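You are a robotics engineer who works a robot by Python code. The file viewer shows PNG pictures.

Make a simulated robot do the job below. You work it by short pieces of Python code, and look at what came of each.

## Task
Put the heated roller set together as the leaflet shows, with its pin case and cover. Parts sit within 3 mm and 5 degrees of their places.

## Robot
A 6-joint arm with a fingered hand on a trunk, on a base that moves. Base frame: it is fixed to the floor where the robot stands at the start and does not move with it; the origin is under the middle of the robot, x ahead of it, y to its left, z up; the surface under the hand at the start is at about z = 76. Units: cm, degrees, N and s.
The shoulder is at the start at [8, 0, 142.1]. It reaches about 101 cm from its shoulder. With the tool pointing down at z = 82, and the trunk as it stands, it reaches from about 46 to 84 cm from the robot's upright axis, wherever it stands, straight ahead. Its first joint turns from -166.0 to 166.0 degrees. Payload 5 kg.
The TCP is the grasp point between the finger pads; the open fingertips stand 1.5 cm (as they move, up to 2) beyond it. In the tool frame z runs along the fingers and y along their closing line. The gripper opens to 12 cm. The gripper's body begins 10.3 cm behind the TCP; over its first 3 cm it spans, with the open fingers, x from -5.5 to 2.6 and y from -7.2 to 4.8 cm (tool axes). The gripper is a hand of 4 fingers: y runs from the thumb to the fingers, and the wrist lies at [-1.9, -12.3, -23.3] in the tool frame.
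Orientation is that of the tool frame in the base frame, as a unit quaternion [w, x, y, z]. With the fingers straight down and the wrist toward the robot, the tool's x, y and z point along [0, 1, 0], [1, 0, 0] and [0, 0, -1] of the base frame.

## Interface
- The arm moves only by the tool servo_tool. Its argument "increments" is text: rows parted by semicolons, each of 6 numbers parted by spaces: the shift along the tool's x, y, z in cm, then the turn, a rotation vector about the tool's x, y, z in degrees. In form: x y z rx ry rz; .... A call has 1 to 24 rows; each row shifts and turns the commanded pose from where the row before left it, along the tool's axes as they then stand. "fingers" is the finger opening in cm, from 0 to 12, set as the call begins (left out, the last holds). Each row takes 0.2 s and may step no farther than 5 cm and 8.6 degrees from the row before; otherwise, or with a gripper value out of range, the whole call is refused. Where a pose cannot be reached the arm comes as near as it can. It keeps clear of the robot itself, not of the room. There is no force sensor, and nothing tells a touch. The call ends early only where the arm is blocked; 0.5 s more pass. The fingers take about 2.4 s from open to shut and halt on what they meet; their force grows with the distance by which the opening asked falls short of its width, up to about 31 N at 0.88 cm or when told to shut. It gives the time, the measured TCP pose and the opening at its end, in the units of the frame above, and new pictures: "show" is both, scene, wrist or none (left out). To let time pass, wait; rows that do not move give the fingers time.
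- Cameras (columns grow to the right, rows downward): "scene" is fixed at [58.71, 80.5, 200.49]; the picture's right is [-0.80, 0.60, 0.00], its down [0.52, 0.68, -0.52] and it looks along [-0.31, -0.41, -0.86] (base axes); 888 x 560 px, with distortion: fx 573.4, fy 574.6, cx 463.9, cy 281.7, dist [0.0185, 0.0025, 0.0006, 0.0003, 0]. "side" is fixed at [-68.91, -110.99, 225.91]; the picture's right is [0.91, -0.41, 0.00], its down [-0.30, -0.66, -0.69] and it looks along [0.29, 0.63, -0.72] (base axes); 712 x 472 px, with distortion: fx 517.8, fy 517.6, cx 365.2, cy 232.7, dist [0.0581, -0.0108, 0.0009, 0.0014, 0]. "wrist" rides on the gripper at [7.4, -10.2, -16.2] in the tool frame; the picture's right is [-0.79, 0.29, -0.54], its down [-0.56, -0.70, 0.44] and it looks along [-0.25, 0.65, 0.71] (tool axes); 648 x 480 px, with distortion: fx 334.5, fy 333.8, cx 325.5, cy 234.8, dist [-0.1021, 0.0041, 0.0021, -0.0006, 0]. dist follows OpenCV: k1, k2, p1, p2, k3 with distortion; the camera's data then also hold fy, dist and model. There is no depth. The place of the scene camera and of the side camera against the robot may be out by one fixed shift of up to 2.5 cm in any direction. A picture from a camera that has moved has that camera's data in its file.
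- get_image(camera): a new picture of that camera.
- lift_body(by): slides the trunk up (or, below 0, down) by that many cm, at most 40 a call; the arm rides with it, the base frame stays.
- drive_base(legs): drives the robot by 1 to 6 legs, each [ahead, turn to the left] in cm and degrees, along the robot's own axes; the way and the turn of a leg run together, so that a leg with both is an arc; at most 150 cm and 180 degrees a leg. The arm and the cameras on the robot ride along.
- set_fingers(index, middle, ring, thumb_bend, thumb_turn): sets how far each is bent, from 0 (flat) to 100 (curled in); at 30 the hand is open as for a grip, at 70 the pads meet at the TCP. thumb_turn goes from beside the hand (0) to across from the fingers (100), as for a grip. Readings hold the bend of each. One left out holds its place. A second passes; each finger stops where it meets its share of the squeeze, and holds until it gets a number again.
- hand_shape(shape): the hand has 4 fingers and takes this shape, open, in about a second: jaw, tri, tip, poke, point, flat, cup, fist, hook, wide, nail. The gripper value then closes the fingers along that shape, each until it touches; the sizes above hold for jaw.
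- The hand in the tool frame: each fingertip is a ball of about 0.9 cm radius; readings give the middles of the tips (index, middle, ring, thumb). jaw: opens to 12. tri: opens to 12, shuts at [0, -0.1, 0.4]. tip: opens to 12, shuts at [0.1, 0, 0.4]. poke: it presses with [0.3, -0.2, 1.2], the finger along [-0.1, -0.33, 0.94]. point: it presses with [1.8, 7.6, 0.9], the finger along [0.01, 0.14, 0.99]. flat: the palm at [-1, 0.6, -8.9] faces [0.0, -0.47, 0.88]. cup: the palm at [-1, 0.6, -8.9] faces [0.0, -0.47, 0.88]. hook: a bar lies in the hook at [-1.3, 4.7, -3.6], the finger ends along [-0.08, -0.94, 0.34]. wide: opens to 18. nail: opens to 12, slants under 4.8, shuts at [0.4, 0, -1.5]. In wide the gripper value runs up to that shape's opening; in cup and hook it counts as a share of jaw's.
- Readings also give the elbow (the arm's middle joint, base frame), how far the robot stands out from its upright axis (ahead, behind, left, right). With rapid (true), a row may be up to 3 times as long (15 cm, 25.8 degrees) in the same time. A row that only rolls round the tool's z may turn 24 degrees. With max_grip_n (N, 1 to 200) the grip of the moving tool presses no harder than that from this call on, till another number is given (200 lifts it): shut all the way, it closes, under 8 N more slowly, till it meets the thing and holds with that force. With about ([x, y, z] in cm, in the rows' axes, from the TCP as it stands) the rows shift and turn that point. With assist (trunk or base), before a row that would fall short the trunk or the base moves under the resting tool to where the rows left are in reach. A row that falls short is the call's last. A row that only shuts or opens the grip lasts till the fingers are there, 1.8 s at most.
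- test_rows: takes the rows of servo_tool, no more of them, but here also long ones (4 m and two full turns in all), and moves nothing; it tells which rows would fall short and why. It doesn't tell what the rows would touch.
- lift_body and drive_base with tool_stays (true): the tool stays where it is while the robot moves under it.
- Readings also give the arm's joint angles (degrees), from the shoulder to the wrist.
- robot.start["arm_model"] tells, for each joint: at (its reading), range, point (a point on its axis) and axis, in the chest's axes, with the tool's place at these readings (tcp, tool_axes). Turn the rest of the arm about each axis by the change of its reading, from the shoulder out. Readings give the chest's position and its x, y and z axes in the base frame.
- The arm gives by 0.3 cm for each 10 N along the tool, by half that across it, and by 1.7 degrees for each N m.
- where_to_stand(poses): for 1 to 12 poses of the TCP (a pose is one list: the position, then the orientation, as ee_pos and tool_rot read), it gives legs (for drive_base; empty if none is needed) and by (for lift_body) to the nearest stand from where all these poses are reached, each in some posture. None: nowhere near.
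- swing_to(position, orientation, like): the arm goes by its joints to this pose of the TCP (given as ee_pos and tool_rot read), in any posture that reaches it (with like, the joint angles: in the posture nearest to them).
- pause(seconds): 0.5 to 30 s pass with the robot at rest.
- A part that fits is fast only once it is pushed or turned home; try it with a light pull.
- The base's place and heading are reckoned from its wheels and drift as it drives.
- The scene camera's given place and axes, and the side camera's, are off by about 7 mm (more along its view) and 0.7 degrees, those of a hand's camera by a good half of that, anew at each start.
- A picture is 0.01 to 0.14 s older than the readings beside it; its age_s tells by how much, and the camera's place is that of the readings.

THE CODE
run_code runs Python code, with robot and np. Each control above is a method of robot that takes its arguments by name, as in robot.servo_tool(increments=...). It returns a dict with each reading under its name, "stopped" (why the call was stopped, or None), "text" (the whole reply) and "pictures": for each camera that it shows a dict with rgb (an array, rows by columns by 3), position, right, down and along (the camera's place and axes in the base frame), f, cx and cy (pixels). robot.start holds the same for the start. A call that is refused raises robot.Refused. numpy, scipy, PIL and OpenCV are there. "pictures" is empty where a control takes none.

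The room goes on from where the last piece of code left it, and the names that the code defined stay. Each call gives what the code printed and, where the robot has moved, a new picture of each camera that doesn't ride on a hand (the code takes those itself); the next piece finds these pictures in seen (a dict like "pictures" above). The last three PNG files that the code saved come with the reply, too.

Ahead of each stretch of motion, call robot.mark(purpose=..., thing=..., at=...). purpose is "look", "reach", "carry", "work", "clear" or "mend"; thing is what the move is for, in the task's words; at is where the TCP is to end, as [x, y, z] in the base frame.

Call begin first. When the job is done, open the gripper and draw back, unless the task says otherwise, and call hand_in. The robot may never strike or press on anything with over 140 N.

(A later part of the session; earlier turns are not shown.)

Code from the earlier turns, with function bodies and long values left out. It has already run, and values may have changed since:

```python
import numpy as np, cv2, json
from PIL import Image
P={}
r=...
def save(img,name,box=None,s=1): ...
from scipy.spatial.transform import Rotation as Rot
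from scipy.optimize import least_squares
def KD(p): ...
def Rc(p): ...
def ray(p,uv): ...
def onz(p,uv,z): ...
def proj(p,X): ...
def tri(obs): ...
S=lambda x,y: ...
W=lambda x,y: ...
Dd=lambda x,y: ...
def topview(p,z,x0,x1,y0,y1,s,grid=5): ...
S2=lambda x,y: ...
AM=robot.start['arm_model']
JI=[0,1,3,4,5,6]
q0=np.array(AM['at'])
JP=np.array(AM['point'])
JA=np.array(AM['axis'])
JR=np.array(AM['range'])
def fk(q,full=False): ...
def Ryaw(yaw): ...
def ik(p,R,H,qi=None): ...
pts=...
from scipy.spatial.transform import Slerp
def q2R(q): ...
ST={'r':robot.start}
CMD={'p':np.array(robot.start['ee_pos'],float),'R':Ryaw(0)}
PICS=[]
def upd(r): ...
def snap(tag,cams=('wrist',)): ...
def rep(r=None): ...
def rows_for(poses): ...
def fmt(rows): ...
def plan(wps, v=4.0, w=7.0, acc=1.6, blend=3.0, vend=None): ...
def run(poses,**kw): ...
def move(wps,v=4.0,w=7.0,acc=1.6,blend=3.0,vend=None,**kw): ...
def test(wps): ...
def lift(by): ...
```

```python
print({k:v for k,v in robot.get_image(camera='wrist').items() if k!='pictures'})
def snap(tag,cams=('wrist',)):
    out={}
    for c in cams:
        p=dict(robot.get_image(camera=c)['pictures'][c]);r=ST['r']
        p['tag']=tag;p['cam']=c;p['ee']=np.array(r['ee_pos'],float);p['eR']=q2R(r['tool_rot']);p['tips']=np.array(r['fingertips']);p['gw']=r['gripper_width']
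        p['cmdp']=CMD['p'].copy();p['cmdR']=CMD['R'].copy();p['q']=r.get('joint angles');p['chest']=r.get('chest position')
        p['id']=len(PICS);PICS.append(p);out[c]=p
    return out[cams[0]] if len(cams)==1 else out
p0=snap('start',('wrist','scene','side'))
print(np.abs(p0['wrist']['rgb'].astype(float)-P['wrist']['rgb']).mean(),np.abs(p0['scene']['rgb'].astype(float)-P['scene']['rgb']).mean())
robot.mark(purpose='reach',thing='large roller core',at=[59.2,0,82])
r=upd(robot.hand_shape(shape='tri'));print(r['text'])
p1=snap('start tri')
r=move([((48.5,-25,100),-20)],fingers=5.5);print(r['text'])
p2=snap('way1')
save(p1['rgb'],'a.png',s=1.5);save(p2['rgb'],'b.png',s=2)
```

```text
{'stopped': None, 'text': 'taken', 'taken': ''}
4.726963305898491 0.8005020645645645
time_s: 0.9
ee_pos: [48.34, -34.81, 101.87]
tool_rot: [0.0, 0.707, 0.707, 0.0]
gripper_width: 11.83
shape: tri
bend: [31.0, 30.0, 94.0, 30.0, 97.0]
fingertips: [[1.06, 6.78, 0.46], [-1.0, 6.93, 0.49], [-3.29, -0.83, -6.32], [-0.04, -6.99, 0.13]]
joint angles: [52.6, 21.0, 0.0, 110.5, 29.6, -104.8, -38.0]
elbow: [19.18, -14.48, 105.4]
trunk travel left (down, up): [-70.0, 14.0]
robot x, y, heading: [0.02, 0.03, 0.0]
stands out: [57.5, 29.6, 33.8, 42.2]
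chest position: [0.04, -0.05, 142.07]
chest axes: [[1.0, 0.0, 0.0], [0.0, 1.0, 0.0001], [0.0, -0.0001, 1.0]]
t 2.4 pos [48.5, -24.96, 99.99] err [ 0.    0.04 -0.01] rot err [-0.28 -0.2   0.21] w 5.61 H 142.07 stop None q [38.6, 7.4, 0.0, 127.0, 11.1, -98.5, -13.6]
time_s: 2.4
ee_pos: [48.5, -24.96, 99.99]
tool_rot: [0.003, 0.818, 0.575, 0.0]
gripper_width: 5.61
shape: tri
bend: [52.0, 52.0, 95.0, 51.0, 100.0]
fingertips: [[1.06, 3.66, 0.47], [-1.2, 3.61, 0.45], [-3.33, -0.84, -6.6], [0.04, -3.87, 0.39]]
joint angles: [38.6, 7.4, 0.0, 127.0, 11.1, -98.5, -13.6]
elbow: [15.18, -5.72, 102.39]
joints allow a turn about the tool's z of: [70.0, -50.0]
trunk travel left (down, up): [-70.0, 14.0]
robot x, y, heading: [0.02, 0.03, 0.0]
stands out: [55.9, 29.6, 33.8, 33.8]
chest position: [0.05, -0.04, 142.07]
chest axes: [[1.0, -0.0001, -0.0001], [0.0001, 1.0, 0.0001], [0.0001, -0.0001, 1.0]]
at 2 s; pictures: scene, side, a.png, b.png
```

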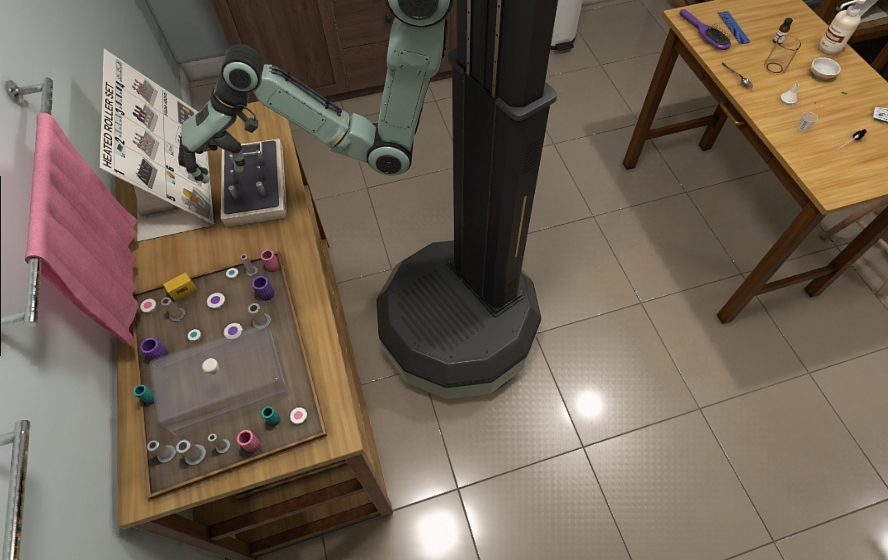

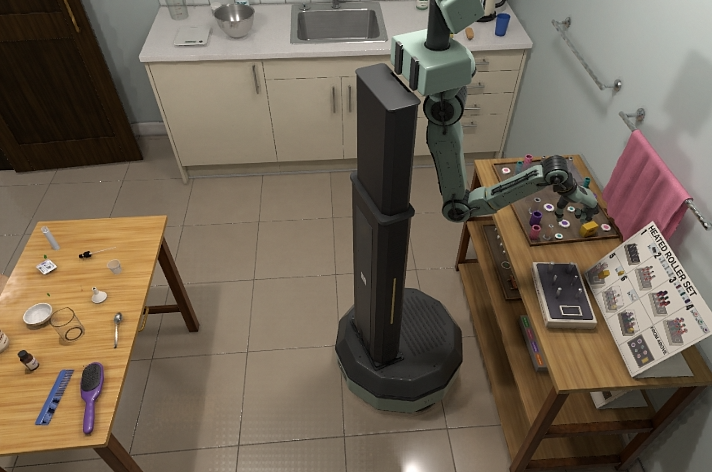

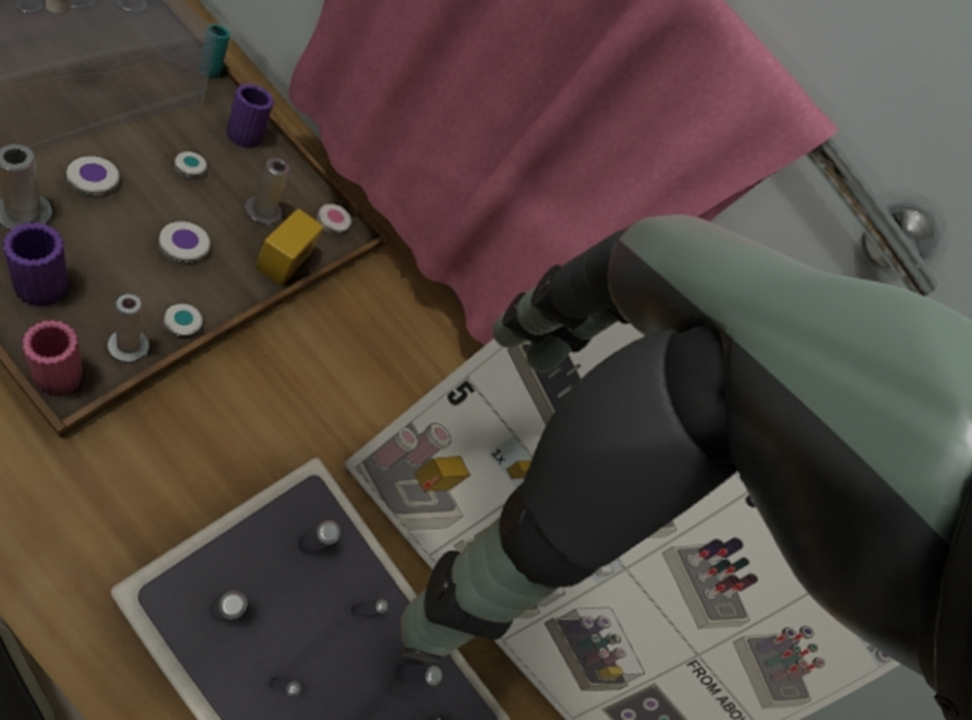

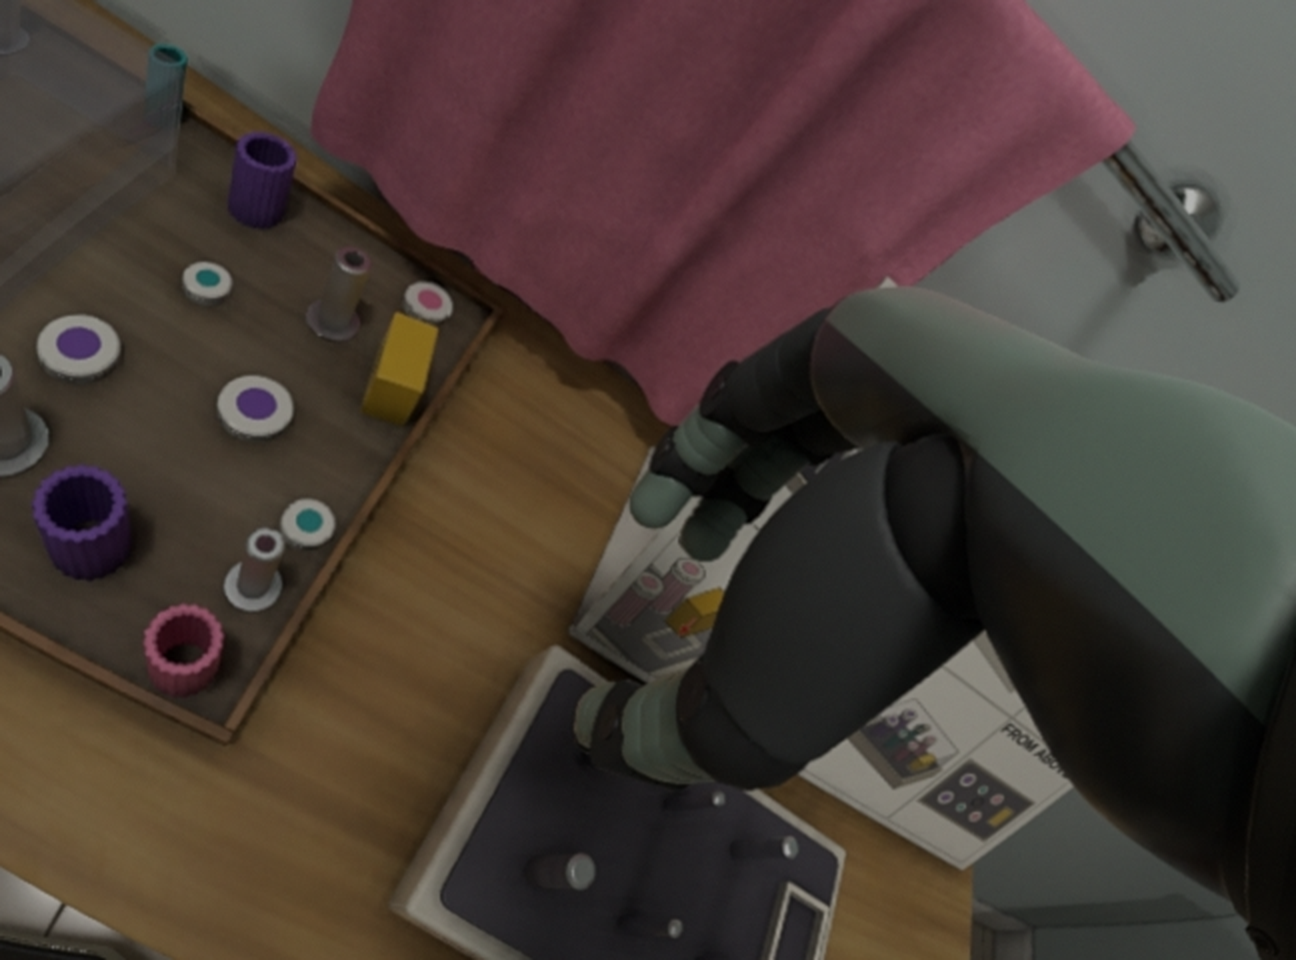

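```python
ims=[robot.get_image(camera='wrist')['pictures']['wrist'] for i in range(4)]
for a in ims: 
    d=a['rgb'].astype(float)-ims[0]['rgb']; print(a['rgb'].mean(),d.std(),a['position'],a['age_s'])
def snap(tag,cams=('wrist',),n=5):
    out={}
    for c in cams:
        ps=[robot.get_image(camera=c)['pictures'][c] for i in range(n)]
        p=dict(ps[-1]);r=ST['r']
        p['f32']=np.mean([a['rgb'].astype(np.float32) for a in ps],0);p['rgb']=p['f32'].round().astype(np.uint8)
        p['tag']=tag;p['cam']=c;p['ee']=np.array(r['ee_pos'],float);p['eR']=q2R(r['tool_rot']);p['tips']=np.array(r['fingertips']);p['gw']=r['gripper_width']
        p['cmdp']=CMD['p'].copy();p['cmdR']=CMD['R'].copy();p['q']=r.get('joint angles');p['chest']=r.get('chest position')
        p['id']=len(PICS);PICS.append(p);out[c]=p
    return out[cams[0]] if len(cams)==1 else out
pp=snap('way1',('wrist','scene','side'));p2=pp['wrist']
r=move([((54,-12,98),-8)])
p3=snap('way2')
r=move([((59.2,0,97),4)])
p4=snap('way3')
save(p3['rgb'],'a.png',s=2);save(p4['rgb'],'b.png',s=2)
```

```text
65.75065586419753 0.0 [ 41.34 -14.46 116.16] 0.032
60.28571673525377 2.4144255227704328 [ 41.34 -14.46 116.16] 0.032
63.8242948388203 1.3211822423367223 [ 41.34 -14.46 116.16] 0.032
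69.88653763717421 1.9620551180927344 [ 41.34 -14.46 116.16] 0.032
t 4.1 pos [54.03, -11.92, 97.91] err [ 0.03  0.08 -0.09] rot err [-0.25 -0.06 -0.03] w 5.51 H 142.07 stop None q [19.8, 5.0, 0.0, 126.0, 6.8, -94.5, -9.0]
t 5.8 pos [59.18, 0.08, 97.0] err [-0.02  0.08  0.  ] rot err [-0.49 -0.02  0.05] w 5.51 H 142.07 stop None q [3.7, 8.8, 0.0, 119.3, 4.3, -91.3, -6.2]
at 6 s; pictures: scene, side, a.png, b.png
```

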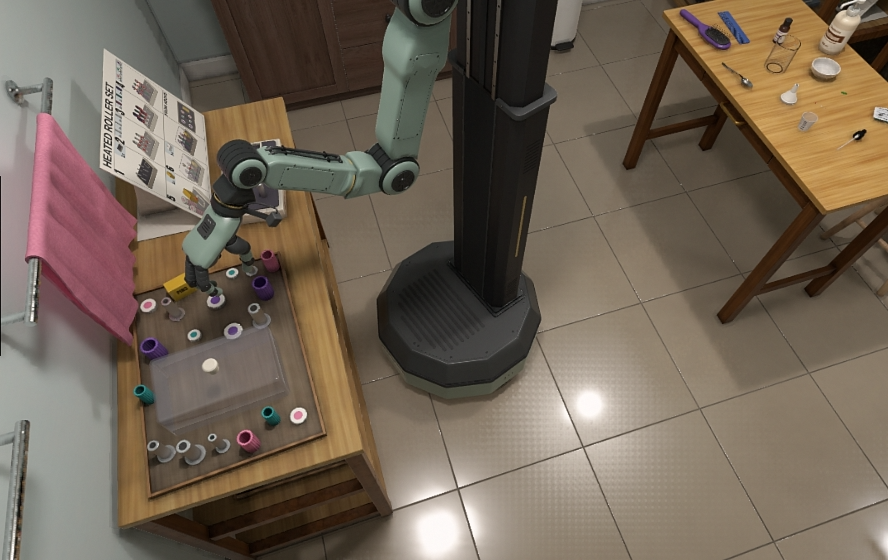

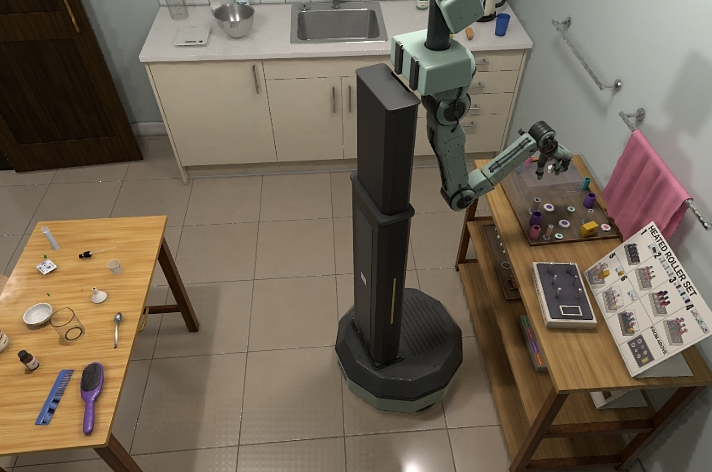

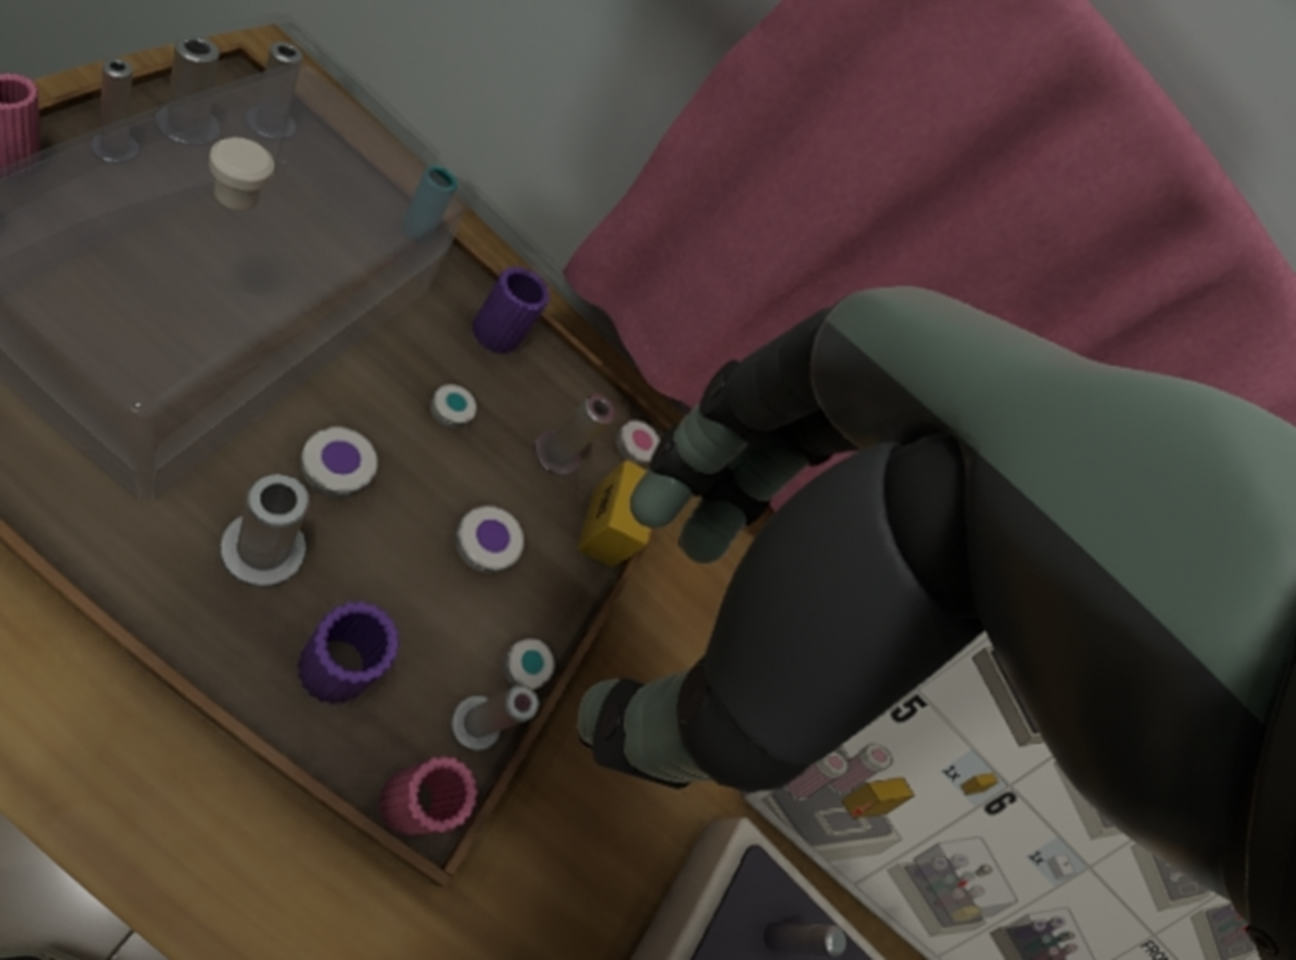

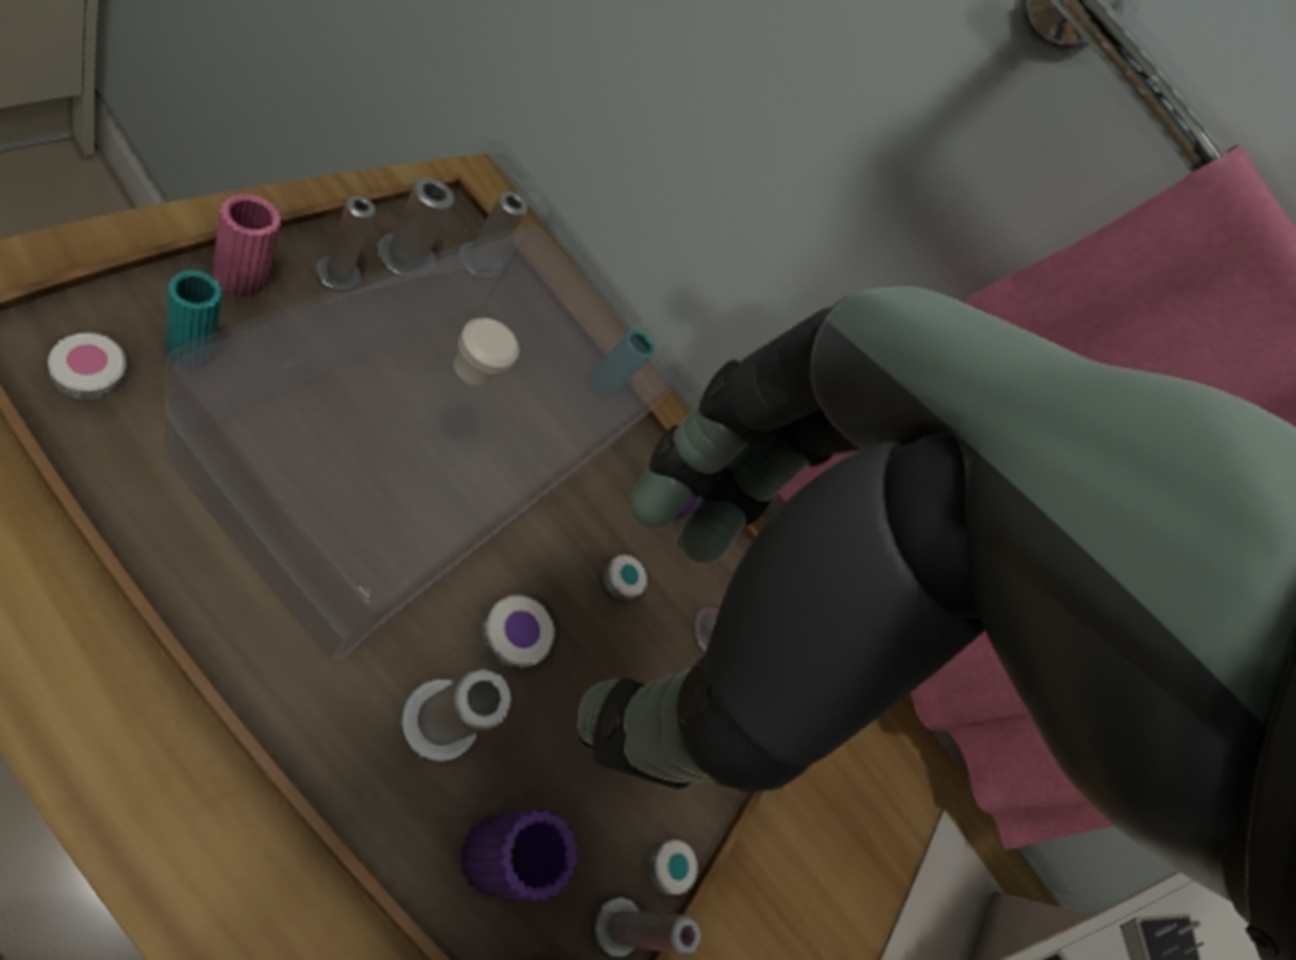

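```python
from scipy.ndimage import map_coordinates, gaussian_filter
CAL={'wrist':np.zeros(6),'scene':np.zeros(6),'side':np.zeros(6)}
VC={}
def cam(p,cal=None,vc=None):
    cal=CAL[p['cam']] if cal is None else cal
    vc=VC.get(p['id'],np.zeros(6)) if vc is None else vc
    R=Rc(p);pos=np.array(p['position'],float)+R@cal[:3]
    R=R@Rot.from_rotvec(np.radians(cal[3:])).as_matrix()
    if p['cam']=='wrist':
        dR=Rot.from_rotvec(np.radians(vc[3:])).as_matrix()
        pos=p['ee']+dR@(pos-p['ee'])+vc[:3];R=dR@R
    q=dict(p);q['position']=pos;q['right'],q['down'],q['along']=R.T
    return q
def chan(p,c):
    key='ch_'+c
    o=PICS[p['id']]
    if key not in o:
        f=o['f32']
        o[key]={'L':f.mean(2),'min':f.min(2),'max':f.max(2),'R':f[...,0],'G':f[...,1],'B':f[...,2],'sat':f.max(2)-f.min(2),'BG':f[...,2]-f[...,1],'RG':f[...,0]-f[...,1],'GR':f[...,1]-f[...,0],'Y':(f[...,0]+f[...,1])/2-f[...,2]}[c]
    return o[key]
def edges(img,uv,nrm,sign,srch=2.5):
    ts=np.arange(-srch-.5,srch+.51,.125)
    S_=uv[:,None,:]+ts[None,:,None]*nrm[:,None,:]
    x0=max(int(S_[...,0].min())-6,0);y0=max(int(S_[...,1].min())-6,0)
    sub=img[y0:max(int(S_[...,1].max())+7,y0+2),x0:max(int(S_[...,0].max())+7,x0+2)]
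    if sub.size<4: return uv,np.zeros(len(uv))
    v=map_coordinates(sub,[S_[...,1]-y0,S_[...,0]-x0],order=3,mode='nearest')
    g=(v[:,8:]-v[:,:-8]);t=ts[4:-4]
    g=np.abs(g) if sign==0 else g*sign
    k=g.argmax(1);st=g[np.arange(len(k)),k]
    ok=(k>0)&(k<len(t)-1);kk=np.clip(k,1,len(t)-2);i=np.arange(len(k))
    den=g[i,kk-1]-2*g[i,kk]+g[i,kk+1];off=np.where(den<0,.5*(g[i,kk-1]-g[i,kk+1])/np.where(den<0,den,-1),0)
    E=uv+(t[kk]+off*.125)[:,None]*nrm
    ok&=(E[:,0]>1)&(E[:,1]>1)&(E[:,0]<img.shape[1]-2)&(E[:,1]<img.shape[0]-2)
    return E,np.where(ok,st,0)
def circ(X,r,a): return np.array(X)+r*np.c_[np.cos(a),np.sin(a),0*a]
def circ_un(c,X,r,a):
    uv=proj(c,circ(X,r,a));t=proj(c,circ(X,r,a+.01))-uv;n=np.c_[t[:,1],-t[:,0]];n/=np.linalg.norm(n,axis=1,keepdims=True)
    n*=np.sign(((uv-proj(c,X))*n).sum(1))[:,None];return uv,n
def fitcirc(p,X,rings,srch=2.5,thr=2.0,fixr=False):
    # rings: list of (r,sign,channel,arc) ; arc=None or (centre offset from far side deg, half width deg); sign +1: brighter outside
    c=cam(p);X=np.array(X,float);rs=np.array([g[0] for g in rings],float)
    far=np.arctan2(*(X-c['position'])[1::-1])
    for it in range(3):
        D=[]
        for g,r in zip(rings,rs):
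            a=np.linspace(0,2*np.pi,48,endpoint=False) if g[3] is None else far+np.radians(g[3][0]+np.linspace(-g[3][1],g[3][1],36))
            uv,n=circ_un(c,X,r,a);E,st=edges(chan(p,g[2]),uv,n,g[1],srch if it==0 else 1.5)
            m=st>thr;D.append((a[m],E[m],n[m],np.sqrt(np.minimum(st[m]/(np.median(st[m]) if m.any() else 1),1.5))))
        if sum(len(d[0]) for d in D)<12: return None
        def f(x):
            o=[((proj(c,circ([x[0],x[1],X[2]],x[2+i],d[0]))-d[1])*d[2]).sum(1)*d[3] for i,d in enumerate(D) if len(d[0])]
            return np.concatenate(o+[(x[2:]-[g[0] for g in rings])*(300 if fixr else 1)])
        s=least_squares(f,np.r_[X[:2],rs],loss='soft_l1',f_scale=.2);X[:2]=s.x[:2];rs=s.x[2:]
    return dict(X=X,r=rs,uv=proj(c,X)[0],rms=np.sqrt(np.median(s.fun**2)),n=sum(len(d[0]) for d in D),E=np.vstack([d[1] for d in D]))
V={'a':p0['wrist'],'b':p2,'c':p3,'d':p4}
V['a']['f32']=V['a']['rgb'].astype(np.float32)
man={ # pixel guesses in the 2x pictures
'capU1':dict(a=(246,319),b=(256,404),c=(492,536)),
'capU2':dict(a=(124,230),b=(78,343),c=(341,457),d=(522,629)),
'capT1':dict(a=(245,424),b=(309,521),c=(532,662),d=(678,866)),
'capT2':dict(a=(255,215),b=(208,278),c=(456,402),d=(629,574)),
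'capP1':dict(a=(447,288),b=(429,300),c=(641,439)),
'coreU1':dict(a=(21,208),c=(278,498),d=(483,698)),
'coreT1':dict(a=(171,404),b=(265,543),c=(522,703),d=(686,935)),
'coreP1':dict(a=(370,221),b=(352,260),c=(598,408)),
'coreT2':dict(c=(117,67),d=(361,207)),'coreU2':dict(c=(196,48),d=(433,193)),'coreP2':dict(c=(285,51),d=(512,204)),
'slvU1':dict(a=(45,321),b=(81,505),c=(357,641),d=(540,855)),
'slvU2':dict(a=(338,128),b=(266,152),c=(524,288)),
'slvP1':dict(a=(67,455),b=(184,640),c=(444,793)),
'slvT1':dict(a=(289,42),b=(168,55),c=(441,179),d=(641,344)),
'slvP2':dict(d=(250,214)),'slvT2':dict(d=(195,288)),'capP2':dict(d=(87,359)),
'knob':dict(c=(242,158),d=(490,343)),
'postU1':dict(a=(310,806),b=(580,871)),'postU2':dict(a=(437,709),c=(835,939)),'postT1':dict(a=(391,918),b=(675,928)),'postT2':dict(a=(509,808),b=(718,798)),'postP2':dict(a=(578,901),b=(790,847))}
OBS={n:{V[k]['id']:np.array(W(*v)) for k,v in d.items()} for n,d in man.items()}
for n,d in OBS.items():
    if len(d)>1: print(n,*tri([(cam(PICS[i]),uv) for i,uv in d.items()]))
def crop(p,X,half=40,s=6,pts=None,gain=None):
    c=cam(p);u,v=proj(c,X)[0] if len(X)==3 else X
    M=np.float32([[s,0,-(u-half)*s],[0,s,-(v-half)*s]])
    im=cv2.warpAffine(p['f32'],M,(2*half*s,2*half*s),flags=cv2.INTER_CUBIC)
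    g=gain or 235/max(np.percentile(im,99.7),1)
    im=(255*np.clip(im*g/255,0,1)**.8).astype(np.uint8)
    for k,ps in enumerate(pts or []):
        for q in ps: cv2.circle(im,tuple(int(round(z*16)) for z in M@np.r_[q,1]),14,[(255,0,0),(0,255,0),(0,200,255),(255,255,0)][k%4],-1,cv2.LINE_AA,4)
    return im
def sheet(ims,name,nc=3):
    ims=list(ims)
    while len(ims)%nc: ims.append(np.zeros_like(ims[0]))
    Image.fromarray(np.vstack([np.hstack(ims[i:i+nc]) for i in range(0,len(ims),nc)])).save(name)
sheet([crop(p3,W(268,528)),crop(p4,W(460,710)),crop(p4,W(87,365)),crop(p3,W(341,460)),crop(p3,W(505,700)),crop(p2,W(81,520))],'a.png')
```

```text
capU1 [ 65.13 -11.19  77.74] [array([-0.1,  0.4]), array([-0. , -0.7]), array([0. , 0.2])]
capU2 [65.69 -1.09 77.47] [array([0.3, 0.3]), array([ 0.5, -1. ]), array([-0.7, -0.6]), array([-0.4,  1.2])]
capT1 [ 58.87 -16.03  77.46] [array([0.4, 0.6]), array([ 0.1, -1.3]), array([-0.6, -0.6]), array([-0.2,  1.6])]
capT2 [73.33 -5.59 77.48] [array([0.3, 0.5]), array([-0. , -0.9]), array([-0.5, -0.7]), array([-0.2,  1.1])]
capP1 [ 78.52 -19.44  77.64] [array([-0.1,  0.4]), array([ 0. , -0.8]), array([-0. ,  0.3])]
coreU1 [59.24  0.1  82.93] [array([0.1, 0.4]), array([-0.4, -1.1]), array([0.1, 0.8])]
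coreT1 [ 54.69 -14.16  82.96] [array([0.5, 0.8]), array([-0.2, -1.2]), array([-0.9, -1.1]), array([0.3, 1.9])]
coreP1 [ 74.03 -13.53  83.08] [array([-0.2,  0.6]), array([-0.2, -0.8]), array([0.2, 0.2])]
coreT2 [79.41 22.08 82.64] [array([ 0.5, -0.6]), array([-0.6,  0.5])]
coreU2 [84.89 20.35 82.5 ] [array([ 0.4, -0.5]), array([-0.4,  0.4])]
coreP2 [89.18 16.41 82.8 ] [array([ 0.2, -0.2]), array([-0.2,  0.2])]
slvU1 [54.83 -6.   82.05] [array([-0.2,  2.2]), array([-0.6, -3.1]), array([-0.2, -0.9]), array([0. , 1.8])]
slvU2 [81.19 -5.98 82.26] [array([-0. ,  0.3]), array([-0.2, -0.5]), array([0.1, 0.2])]
slvP1 [ 49.72 -12.17  82.3 ] [array([-0.5,  0.7]), array([ 0.4, -1.7]), array([-0.2,  0.8])]
slvT1 [86.87  2.87 82.13] [array([ 0.8, -0.3]), array([-0.2, -0.4]), array([-0.5, -0.7]), array([-0.4,  1.3])]
knob [72.7  10.12 87.51] [array([ 0.2, -0.2]), array([-0.2,  0.2])]
postU1 [ 41.47 -30.6   85.45] [array([-0.6,  0.6]), array([ 0.2, -0.7])]
postU2 [ 47.68 -33.53  85.32] [array([ 0.4, -0.4]), array([-0.2,  0.5])]
postT1 [ 38.99 -35.74  85.57] [array([-0.5,  0.7]), array([ 0.2, -0.7])]
postT2 [ 45.06 -38.71  85.47] [array([-0.4,  0.6]), array([ 0.2, -0.6])]
postP2 [ 42.66 -43.7   85.46] [array([-0.4,  0.5]), array([ 0.1, -0.5])]
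at 6 s; pictures: a.png
```

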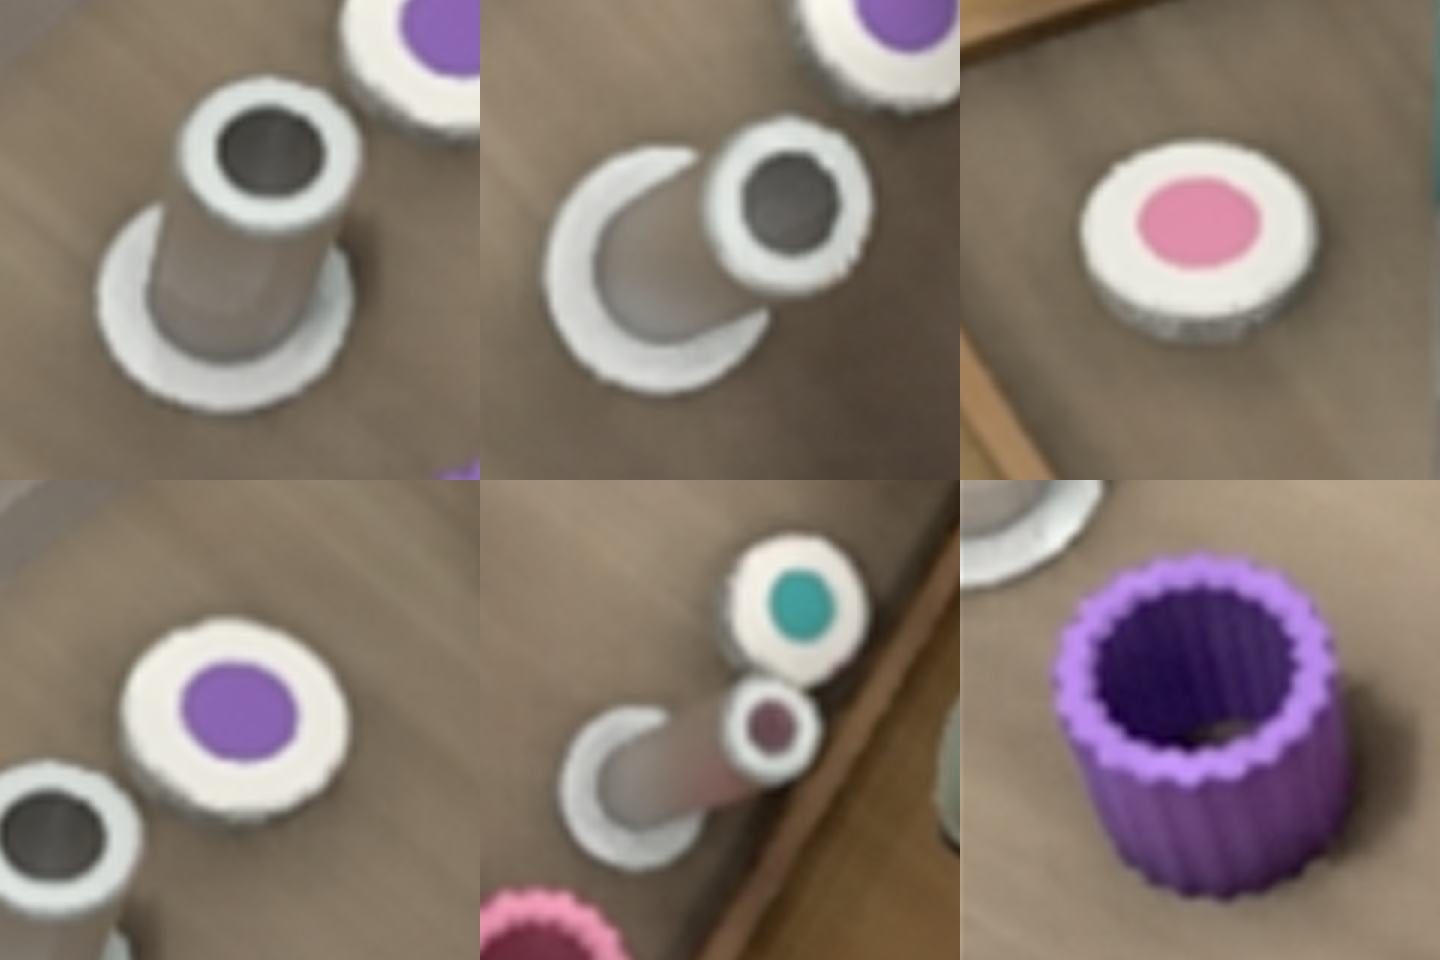

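```python
DIM={'coreU':[.72,1.25],'coreP':[.55,1.0],'coreT':[.38,.8],'capU':[1.1],'capP':[.9],'capT':[.72],'postU':[.68],'postP':[.52],'postT':[.38],'slvU':[1.5],'slvP':[1.25],'slvT':[1.0],'kno':[1.6],'flgU':[2.05],'flgP':[1.75],'flgT':[1.45]}
def rings(n):
    k=n[:-1];d=DIM[k]
    if k.startswith('core'): return [(d[0],1,'L',None),(d[1],-1,'L',None)]
    if k.startswith('cap'): return [(d[0],1,'min',None)]
    if k.startswith('post'): return [(d[0],-1,'L',None)]
    if k.startswith('slv'): return [(d[0],1,'max',None)]
    if k.startswith('flg'): return [(d[0],-1,'L',(180,110))]
    return [(d[0],-1,'L',None)]
PT={n:tri([(cam(PICS[i]),uv) for i,uv in d.items()])[0] for n,d in OBS.items() if len(d)>1}
PT['slvP2']=onz(cam(p4),OBS['slvP2'][p4['id']],82.2)[0];PT['slvT2']=onz(cam(p4),OBS['slvT2'][p4['id']],82.2)[0];PT['capP2']=onz(cam(p4),OBS['capP2'][p4['id']],77.55)[0]
for n,vs in {'U1':'cd','T1':'abcd','P1':'abc','T2':'d','U2':'d'}.items():
    PT['flg'+n]=PT['core'+n]*[1,1,0]+[0,0,76.8]
    OBS['flg'+n]={V[k]['id']:proj(cam(V[k]),PT['flg'+n])[0] for k in vs}
def refit(names=None,ids=None,show=None):
    ims=[]
    for n,d in OBS.items():
        if names and n not in names: continue
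        o=[]
        for i in d:
            if ids and i not in ids: continue
            p=PICS[i];X=onz(cam(p),d[i],PT[n][2])[0];f=fitcirc(p,X,rings(n))
            if f: 
                d[i]=f['uv'];o.append('%d r%s e%.2f'%(i,f['r'],f['rms']))
                if show: ims.append(crop(p,f['X'],24,4,[f['E']]))
        if o: print(n,*o)
    if show: sheet(ims,show,8)
refit(show='a.png')
```

```text
capU1 0 r[1.09] e0.06 5 r[1.11] e0.06 8 r[1.1] e0.07
capU2 0 r[1.11] e0.04 5 r[1.12] e0.05 8 r[1.11] e0.05 9 r[1.11] e0.06
capT1 0 r[0.72] e0.05 5 r[0.72] e0.04 8 r[0.72] e0.06 9 r[0.72] e0.05
capT2 0 r[0.7] e0.04 5 r[0.71] e0.03 8 r[0.72] e0.06 9 r[0.7] e0.08
capP1 0 r[0.91] e0.06 5 r[0.92] e0.04 8 r[0.91] e0.08
coreU1 0 r[0.78 1.27] e0.11 8 r[0.79 1.26] e0.08 9 r[0.8  1.29] e0.13
coreT1 0 r[0.43 0.75] e0.07 5 r[0.45 0.76] e0.13 8 r[0.44 0.79] e0.12 9 r[0.43 0.77] e0.16
coreP1 0 r[0.58 1.08] e0.19 5 r[0.64 1.09] e0.23 8 r[0.61 1.1 ] e0.21
coreT2 8 r[0.43 0.85] e0.29 9 r[0.42 0.88] e0.25
coreU2 8 r[0.78 1.39] e0.24 9 r[0.78 1.37] e0.26
coreP2 8 r[0.58 1.08] e0.21 9 r[0.57 1.1 ] e0.22
slvU1 0 r[1.36] e0.18 5 r[1.36] e0.14 8 r[1.37] e0.14 9 r[1.37] e0.29
slvU2 0 r[1.31] e0.17 5 r[1.33] e0.10 8 r[1.33] e0.10
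slvP1 0 r[1.1] e0.10 5 r[1.11] e0.16 8 r[1.11] e0.16
slvT1 0 r[0.83] e0.11 5 r[0.85] e0.13 8 r[0.84] e0.14 9 r[0.85] e0.11
slvP2 9 r[1.1] e0.09
slvT2 9 r[0.86] e0.10
capP2 9 r[0.94] e0.07
knob 8 r[1.52] e0.11 9 r[1.53] e0.08
postU1 0 r[0.53] e0.09 5 r[0.74] e0.11
postU2 0 r[0.67] e0.35 8 r[0.73] e0.23
postT1 0 r[0.21] e0.05 5 r[0.39] e0.14
postT2 0 r[0.29] e0.19 5 r[0.16] e0.12
postP2 0 r[0.56] e0.08 5 r[0.56] e0.07
flgU1 8 r[2.09] e0.10 9 r[2.09] e0.07
flgT1 0 r[1.45] e0.07 5 r[1.44] e0.07 8 r[1.45] e0.06 9 r[1.44] e0.09
flgP1 0 r[1.8] e0.17 5 r[1.79] e0.09 8 r[1.77] e0.11
flgT2 9 r[1.42] e0.18
flgU2 9 r[2.11] e0.14
at 6 s; pictures: a.png
```

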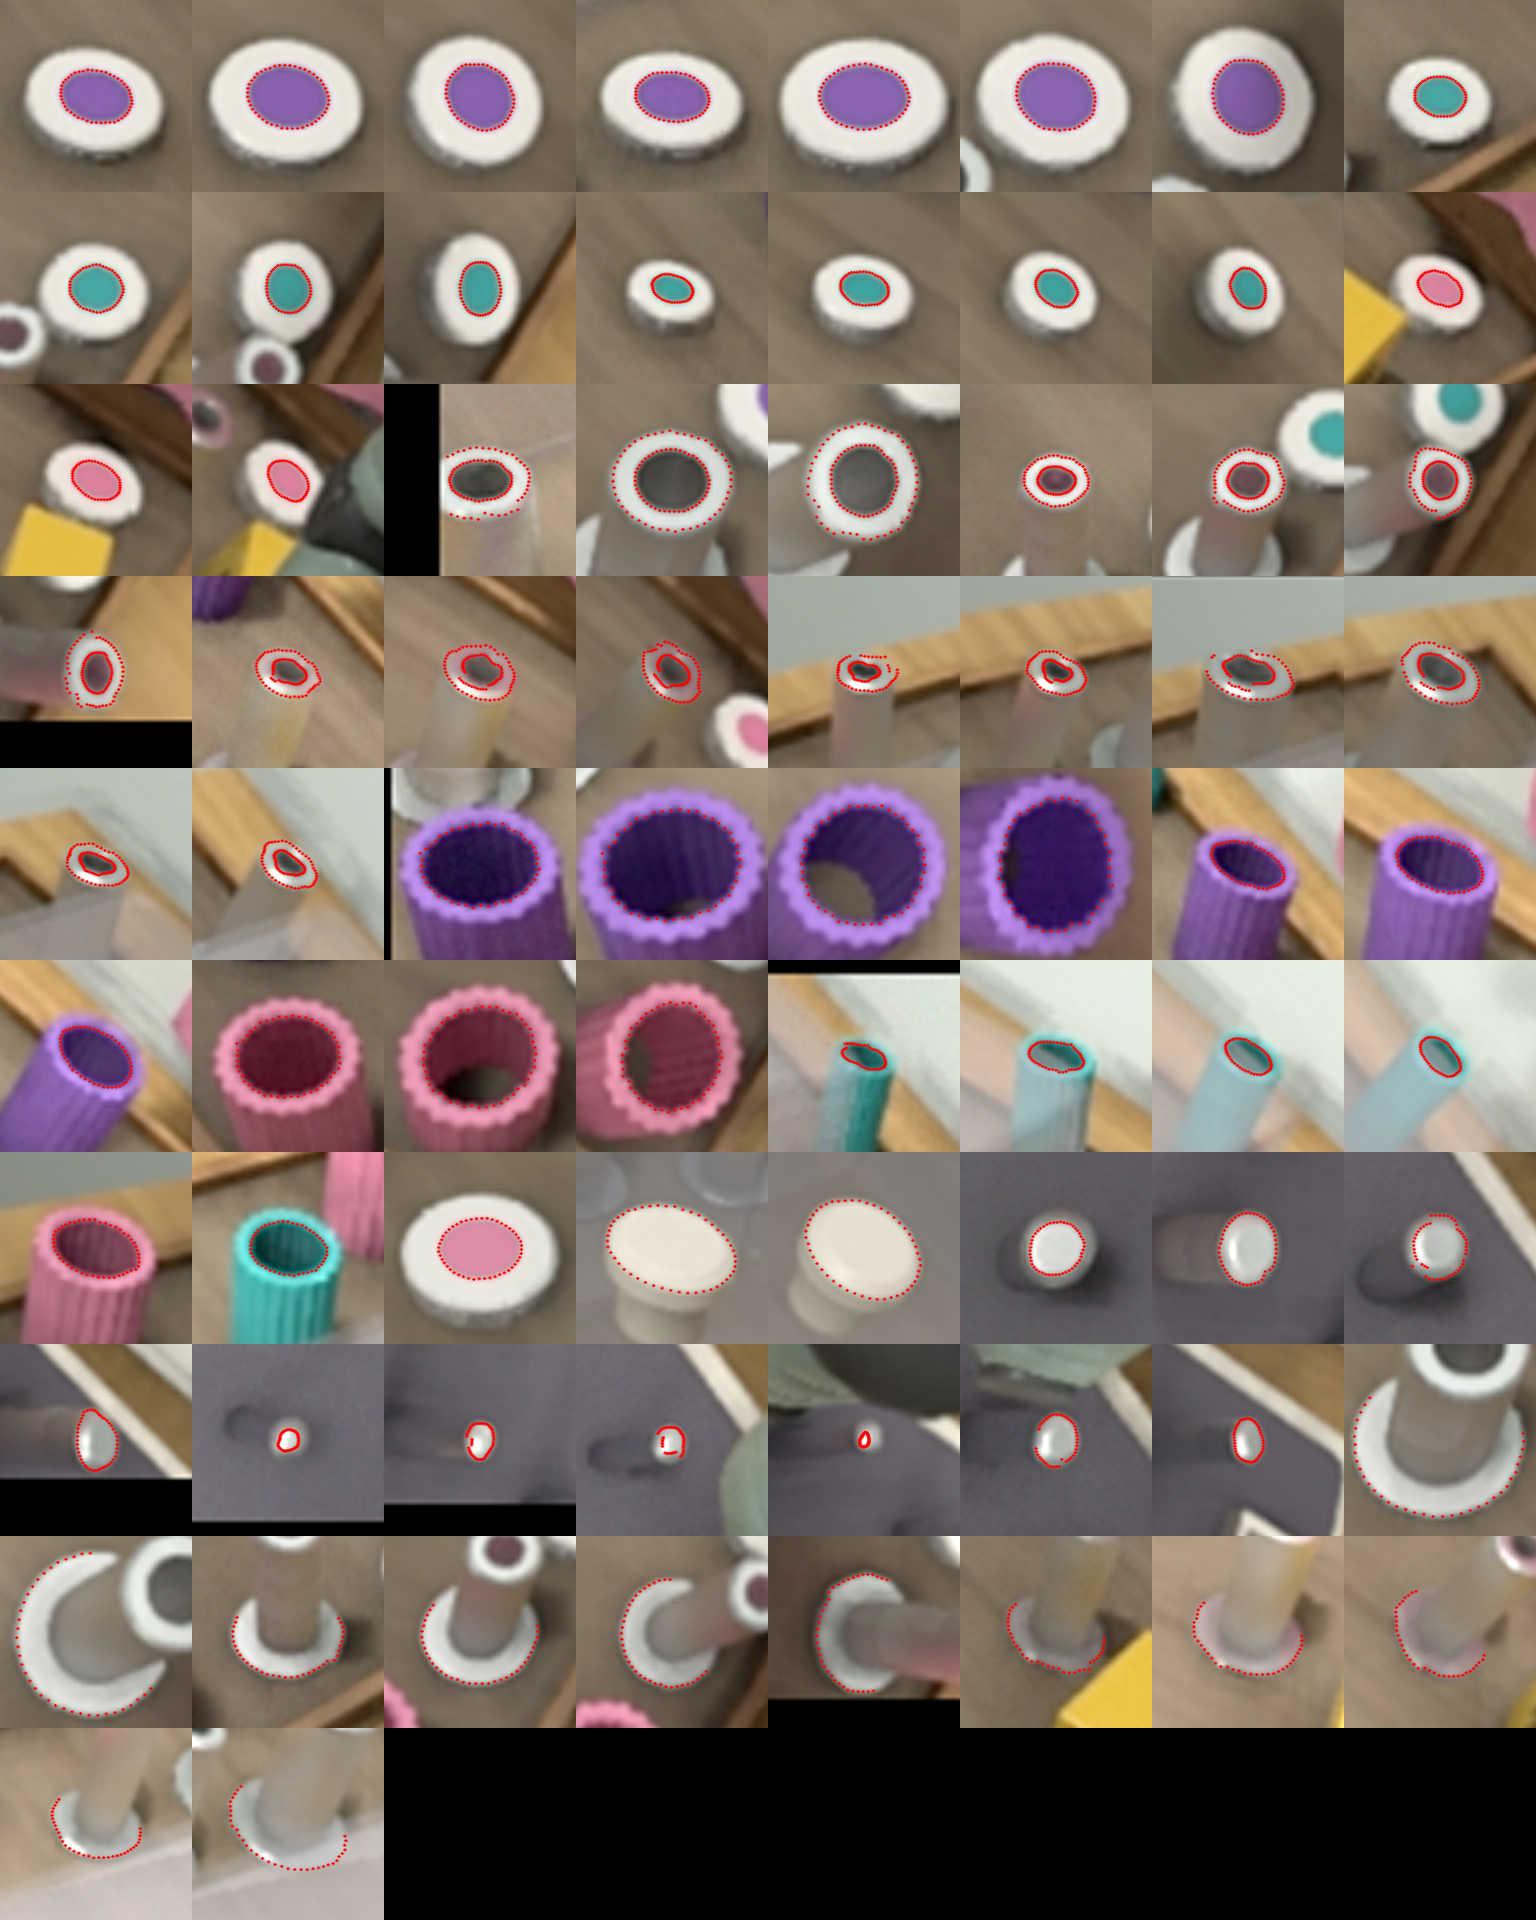

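```python
DIM.update({'coreU':[.79,1.28],'coreP':[.61,1.04],'coreT':[.44,.78],'slvU':[1.36],'slvP':[1.11],'slvT':[.85],'flgU':[2.09],'flgP':[1.77],'flgT':[1.45],'kno':[1.52],'capU':[1.11],'capP':[.92],'capT':[.72]})
SIG={'cap':.08,'cor':.2,'slv':.2,'flg':.2,'kno':.3,'pos':.6}
ZG=lambda n:n[:3]
XYG=lambda n:n.replace('flg','core')
SIGO={}
def BA(sp=.03,sr=.1,verbose=True,extra=None):
    names=[n for n in OBS if OBS[n]]
    xyk=sorted({XYG(n) for n in names});zk=sorted({ZG(n) for n in names});ids=sorted({i for n in names for i in OBS[n]})
    wid=[i for i in ids if PICS[i]['cam']=='wrist']
    x0=np.r_[CAL['wrist'],CAL['scene'],np.concatenate([VC.get(i,np.zeros(6)) for i in wid]),np.concatenate([next(PT[n][:2] for n in names if XYG(n)==k) for k in xyk]),[np.mean([PT[n][2] for n in names if ZG(n)==k]) for k in zk]]
    o1=12+6*len(wid);o2=o1+2*len(xyk)
    byv={i:[n for n in names if i in OBS[n]] for i in ids}
    ix={n:[o1+2*xyk.index(XYG(n)),o1+2*xyk.index(XYG(n))+1,o2+zk.index(ZG(n))] for n in names}
    IX={i:np.array([ix[n] for n in byv[i]]) for i in ids};UV={i:np.array([OBS[n][i] for n in byv[i]]) for i in ids}
    SG={i:np.array([SIGO.get((n,i),SIG[n[:3]]) for n in byv[i]])[:,None] for i in ids}
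    def res(x,i):
        p=PICS[i]
        c=cam(p,x[:6],x[12+6*wid.index(i):18+6*wid.index(i)]) if p['cam']=='wrist' else cam(p,x[6:12])
        return proj(c,x[IX[i]])-UV[i]
    def f(x):
        o=[(res(x,i)/SG[i]).ravel() for i in ids]
        o=[np.sign(e)*np.sqrt(2*2.25*(np.sqrt(1+e*e/2.25)-1)) for e in o]
        o+=[x[:3]/.3,x[3:6]/.35,x[6:9]/1.5,x[9:12]/.7,(x[12:o1].reshape(-1,6)/([sp]*3+[sr]*3)).ravel()]
        if extra: o.append(extra(x,{n:x[ix[n]] for n in names}))
        return np.concatenate(o)
    s=least_squares(f,x0,x_scale='jac',max_nfev=40);x=s.x
    sd=np.sqrt(np.diag(np.linalg.pinv(s.jac.T@s.jac)))
    CAL['wrist']=x[:6];CAL['scene']=x[6:12]
    for k,i in enumerate(wid): VC[i]=x[12+6*k:18+6*k]
    for n in names: PT[n]=x[ix[n]]
    print('cost',s.cost,len(s.fun)-len(x),'wrist',x[:6],'+-',sd[:6],'scene',x[6:12])
    print({k:(round(x[o2+j],3),round(sd[o2+j],2)) for j,k in enumerate(zk)})
    if verbose:
        for i in ids: print(i,VC.get(i),' '.join('%s%s'%(n,np.round(e,1)) for n,e in zip(byv[i],res(x,i))))
    return s
s=BA()
for n in PT: print(n,PT[n])
```

```text
cost 20.913230814364915 94 wrist [-0.48  0.04 -0.38 -0.1   0.01  0.09] +- [0.19 0.17 0.23 0.09 0.08 0.08] scene [ 0.  0. -0. -0.  0. -0.]
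{'cap': (np.float64(77.604), np.float64(0.3)), 'cor': (np.float64(83.018), np.float64(0.3)), 'flg': (np.float64(76.826), np.float64(0.3)), 'kno': (np.float64(87.838), np.float64(0.32)), 'pos': (np.float64(85.067), np.float64(0.31)), 'slv': (np.float64(82.014), np.float64(0.3))}
0 [-0.01 -0.01 -0.01  0.02 -0.02  0.03] capU1[-0.  0.] capU2[-0.  -0.1] capT1[0. 0.] capT2[-0. -0.] capP1[ 0. -0.] coreU1[0.1 0.1] coreT1[0.1 0.1] coreP1[-0. -0.] slvU1[0.  0.1] slvU2[-0.1  0. ] slvP1[-0.  0.] slvT1[0.1 0.2] postU1[0.2 0. ] postU2[-0.1 -0.1] postT1[ 0.2 -0.1] postT2[-0.8  0.6] postP2[0.1 0.1] flgT1[-0.  0.] flgP1[-0.2 -0.1]
5 [-0.   -0.    0.   -0.06 -0.03 -0.02] capU1[ 0. -0.] capU2[0. 0.] capT1[0. 0.] capT2[0. 0.] capP1[-0. -0.] coreT1[-0.1  0.1] coreP1[ 0.2 -0.3] slvU1[-0.  -0.1] slvU2[0. 0.] slvP1[-0.1 -0. ] slvT1[-0. -0.] postU1[-0.2  0.1] postT1[-0.2  0.2] postT2[ 0.6 -1.6] postP2[-0.2 -0. ] flgT1[ 0.1 -0. ] flgP1[-0.1  0.3]
8 [ 0.03  0.03  0.01  0.09 -0.01 -0.03] capU1[ 0. -0.] capU2[ 0. -0.] capT1[-0.  0.] capT2[-0. -0.] capP1[-0.  0.] coreU1[-0.1  0.1] coreT1[-0.2 -0.2] coreP1[ 0.1 -0.1] coreT2[-0.1 -0. ] coreU2[0. 0.] coreP2[-0.   0.1] slvU1[ 0.  -0.2] slvU2[ 0. -0.] slvP1[0.1 0. ] slvT1[-0.1 -0. ] knob[-0.  0.] postU2[0.2 0.1] flgU1[-0. -0.] flgT1[-0.1  0.1] flgP1[0.1 0.2]
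9 [-0.02 -0.02 -0.   -0.07  0.05  0.  ] capU2[-0.  0.] capT1[-0. -0.] capT2[0. 0.] coreU1[-0. -0.] coreT1[ 0.  -0.1] coreT2[ 0.1 -0. ] coreU2[-0.  0.] coreP2[ 0.  -0.1] slvU1[-0.   0.2] slvT1[-0. -0.] slvP2[-0.  0.] slvT2[0. 0.] capP2[-0. -0.] knob[ 0. -0.] flgU1[ 0. -0.] flgT1[0.4 0.2] flgT2[0.1 0.1] flgU2[-0.  -0.1]
capU1 [ 64.93 -10.7   77.6 ]
capU2 [65.24 -0.66 77.6 ]
capT1 [ 58.41 -15.52  77.6 ]
capT2 [72.83 -5.16 77.6 ]
capP1 [ 78.22 -19.02  77.6 ]
coreU1 [58.76  0.53 83.02]
coreT1 [ 54.28 -13.69  83.02]
coreP1 [ 73.76 -13.14  83.02]
coreT2 [78.63 22.27 83.02]
coreU2 [83.91 20.42 83.02]
coreP2 [88.54 16.66 83.02]
slvU1 [54.43 -5.51 82.01]
slvU2 [81.19 -5.54 82.01]
slvP1 [ 49.44 -11.59  82.01]
slvT1 [86.68  3.35 82.01]
knob [72.   10.43 87.84]
postU1 [ 41.12 -30.2   85.07]
postU2 [ 47.26 -33.25  85.07]
postT1 [ 38.58 -35.46  85.07]
postT2 [ 44.77 -38.37  85.07]
postP2 [ 42.32 -43.46  85.07]
slvP2 [73.68 25.83 82.01]
slvT2 [67.59 23.85 82.01]
capP2 [63.05 26.34 77.6 ]
flgU1 [58.76  0.53 76.83]
flgT1 [ 54.28 -13.69  76.83]
flgP1 [ 73.76 -13.14  76.83]
flgT2 [78.63 22.27 76.83]
flgU2 [83.91 20.42 76.83]
at 6 s; pictures: none, as the robot has not moved
```

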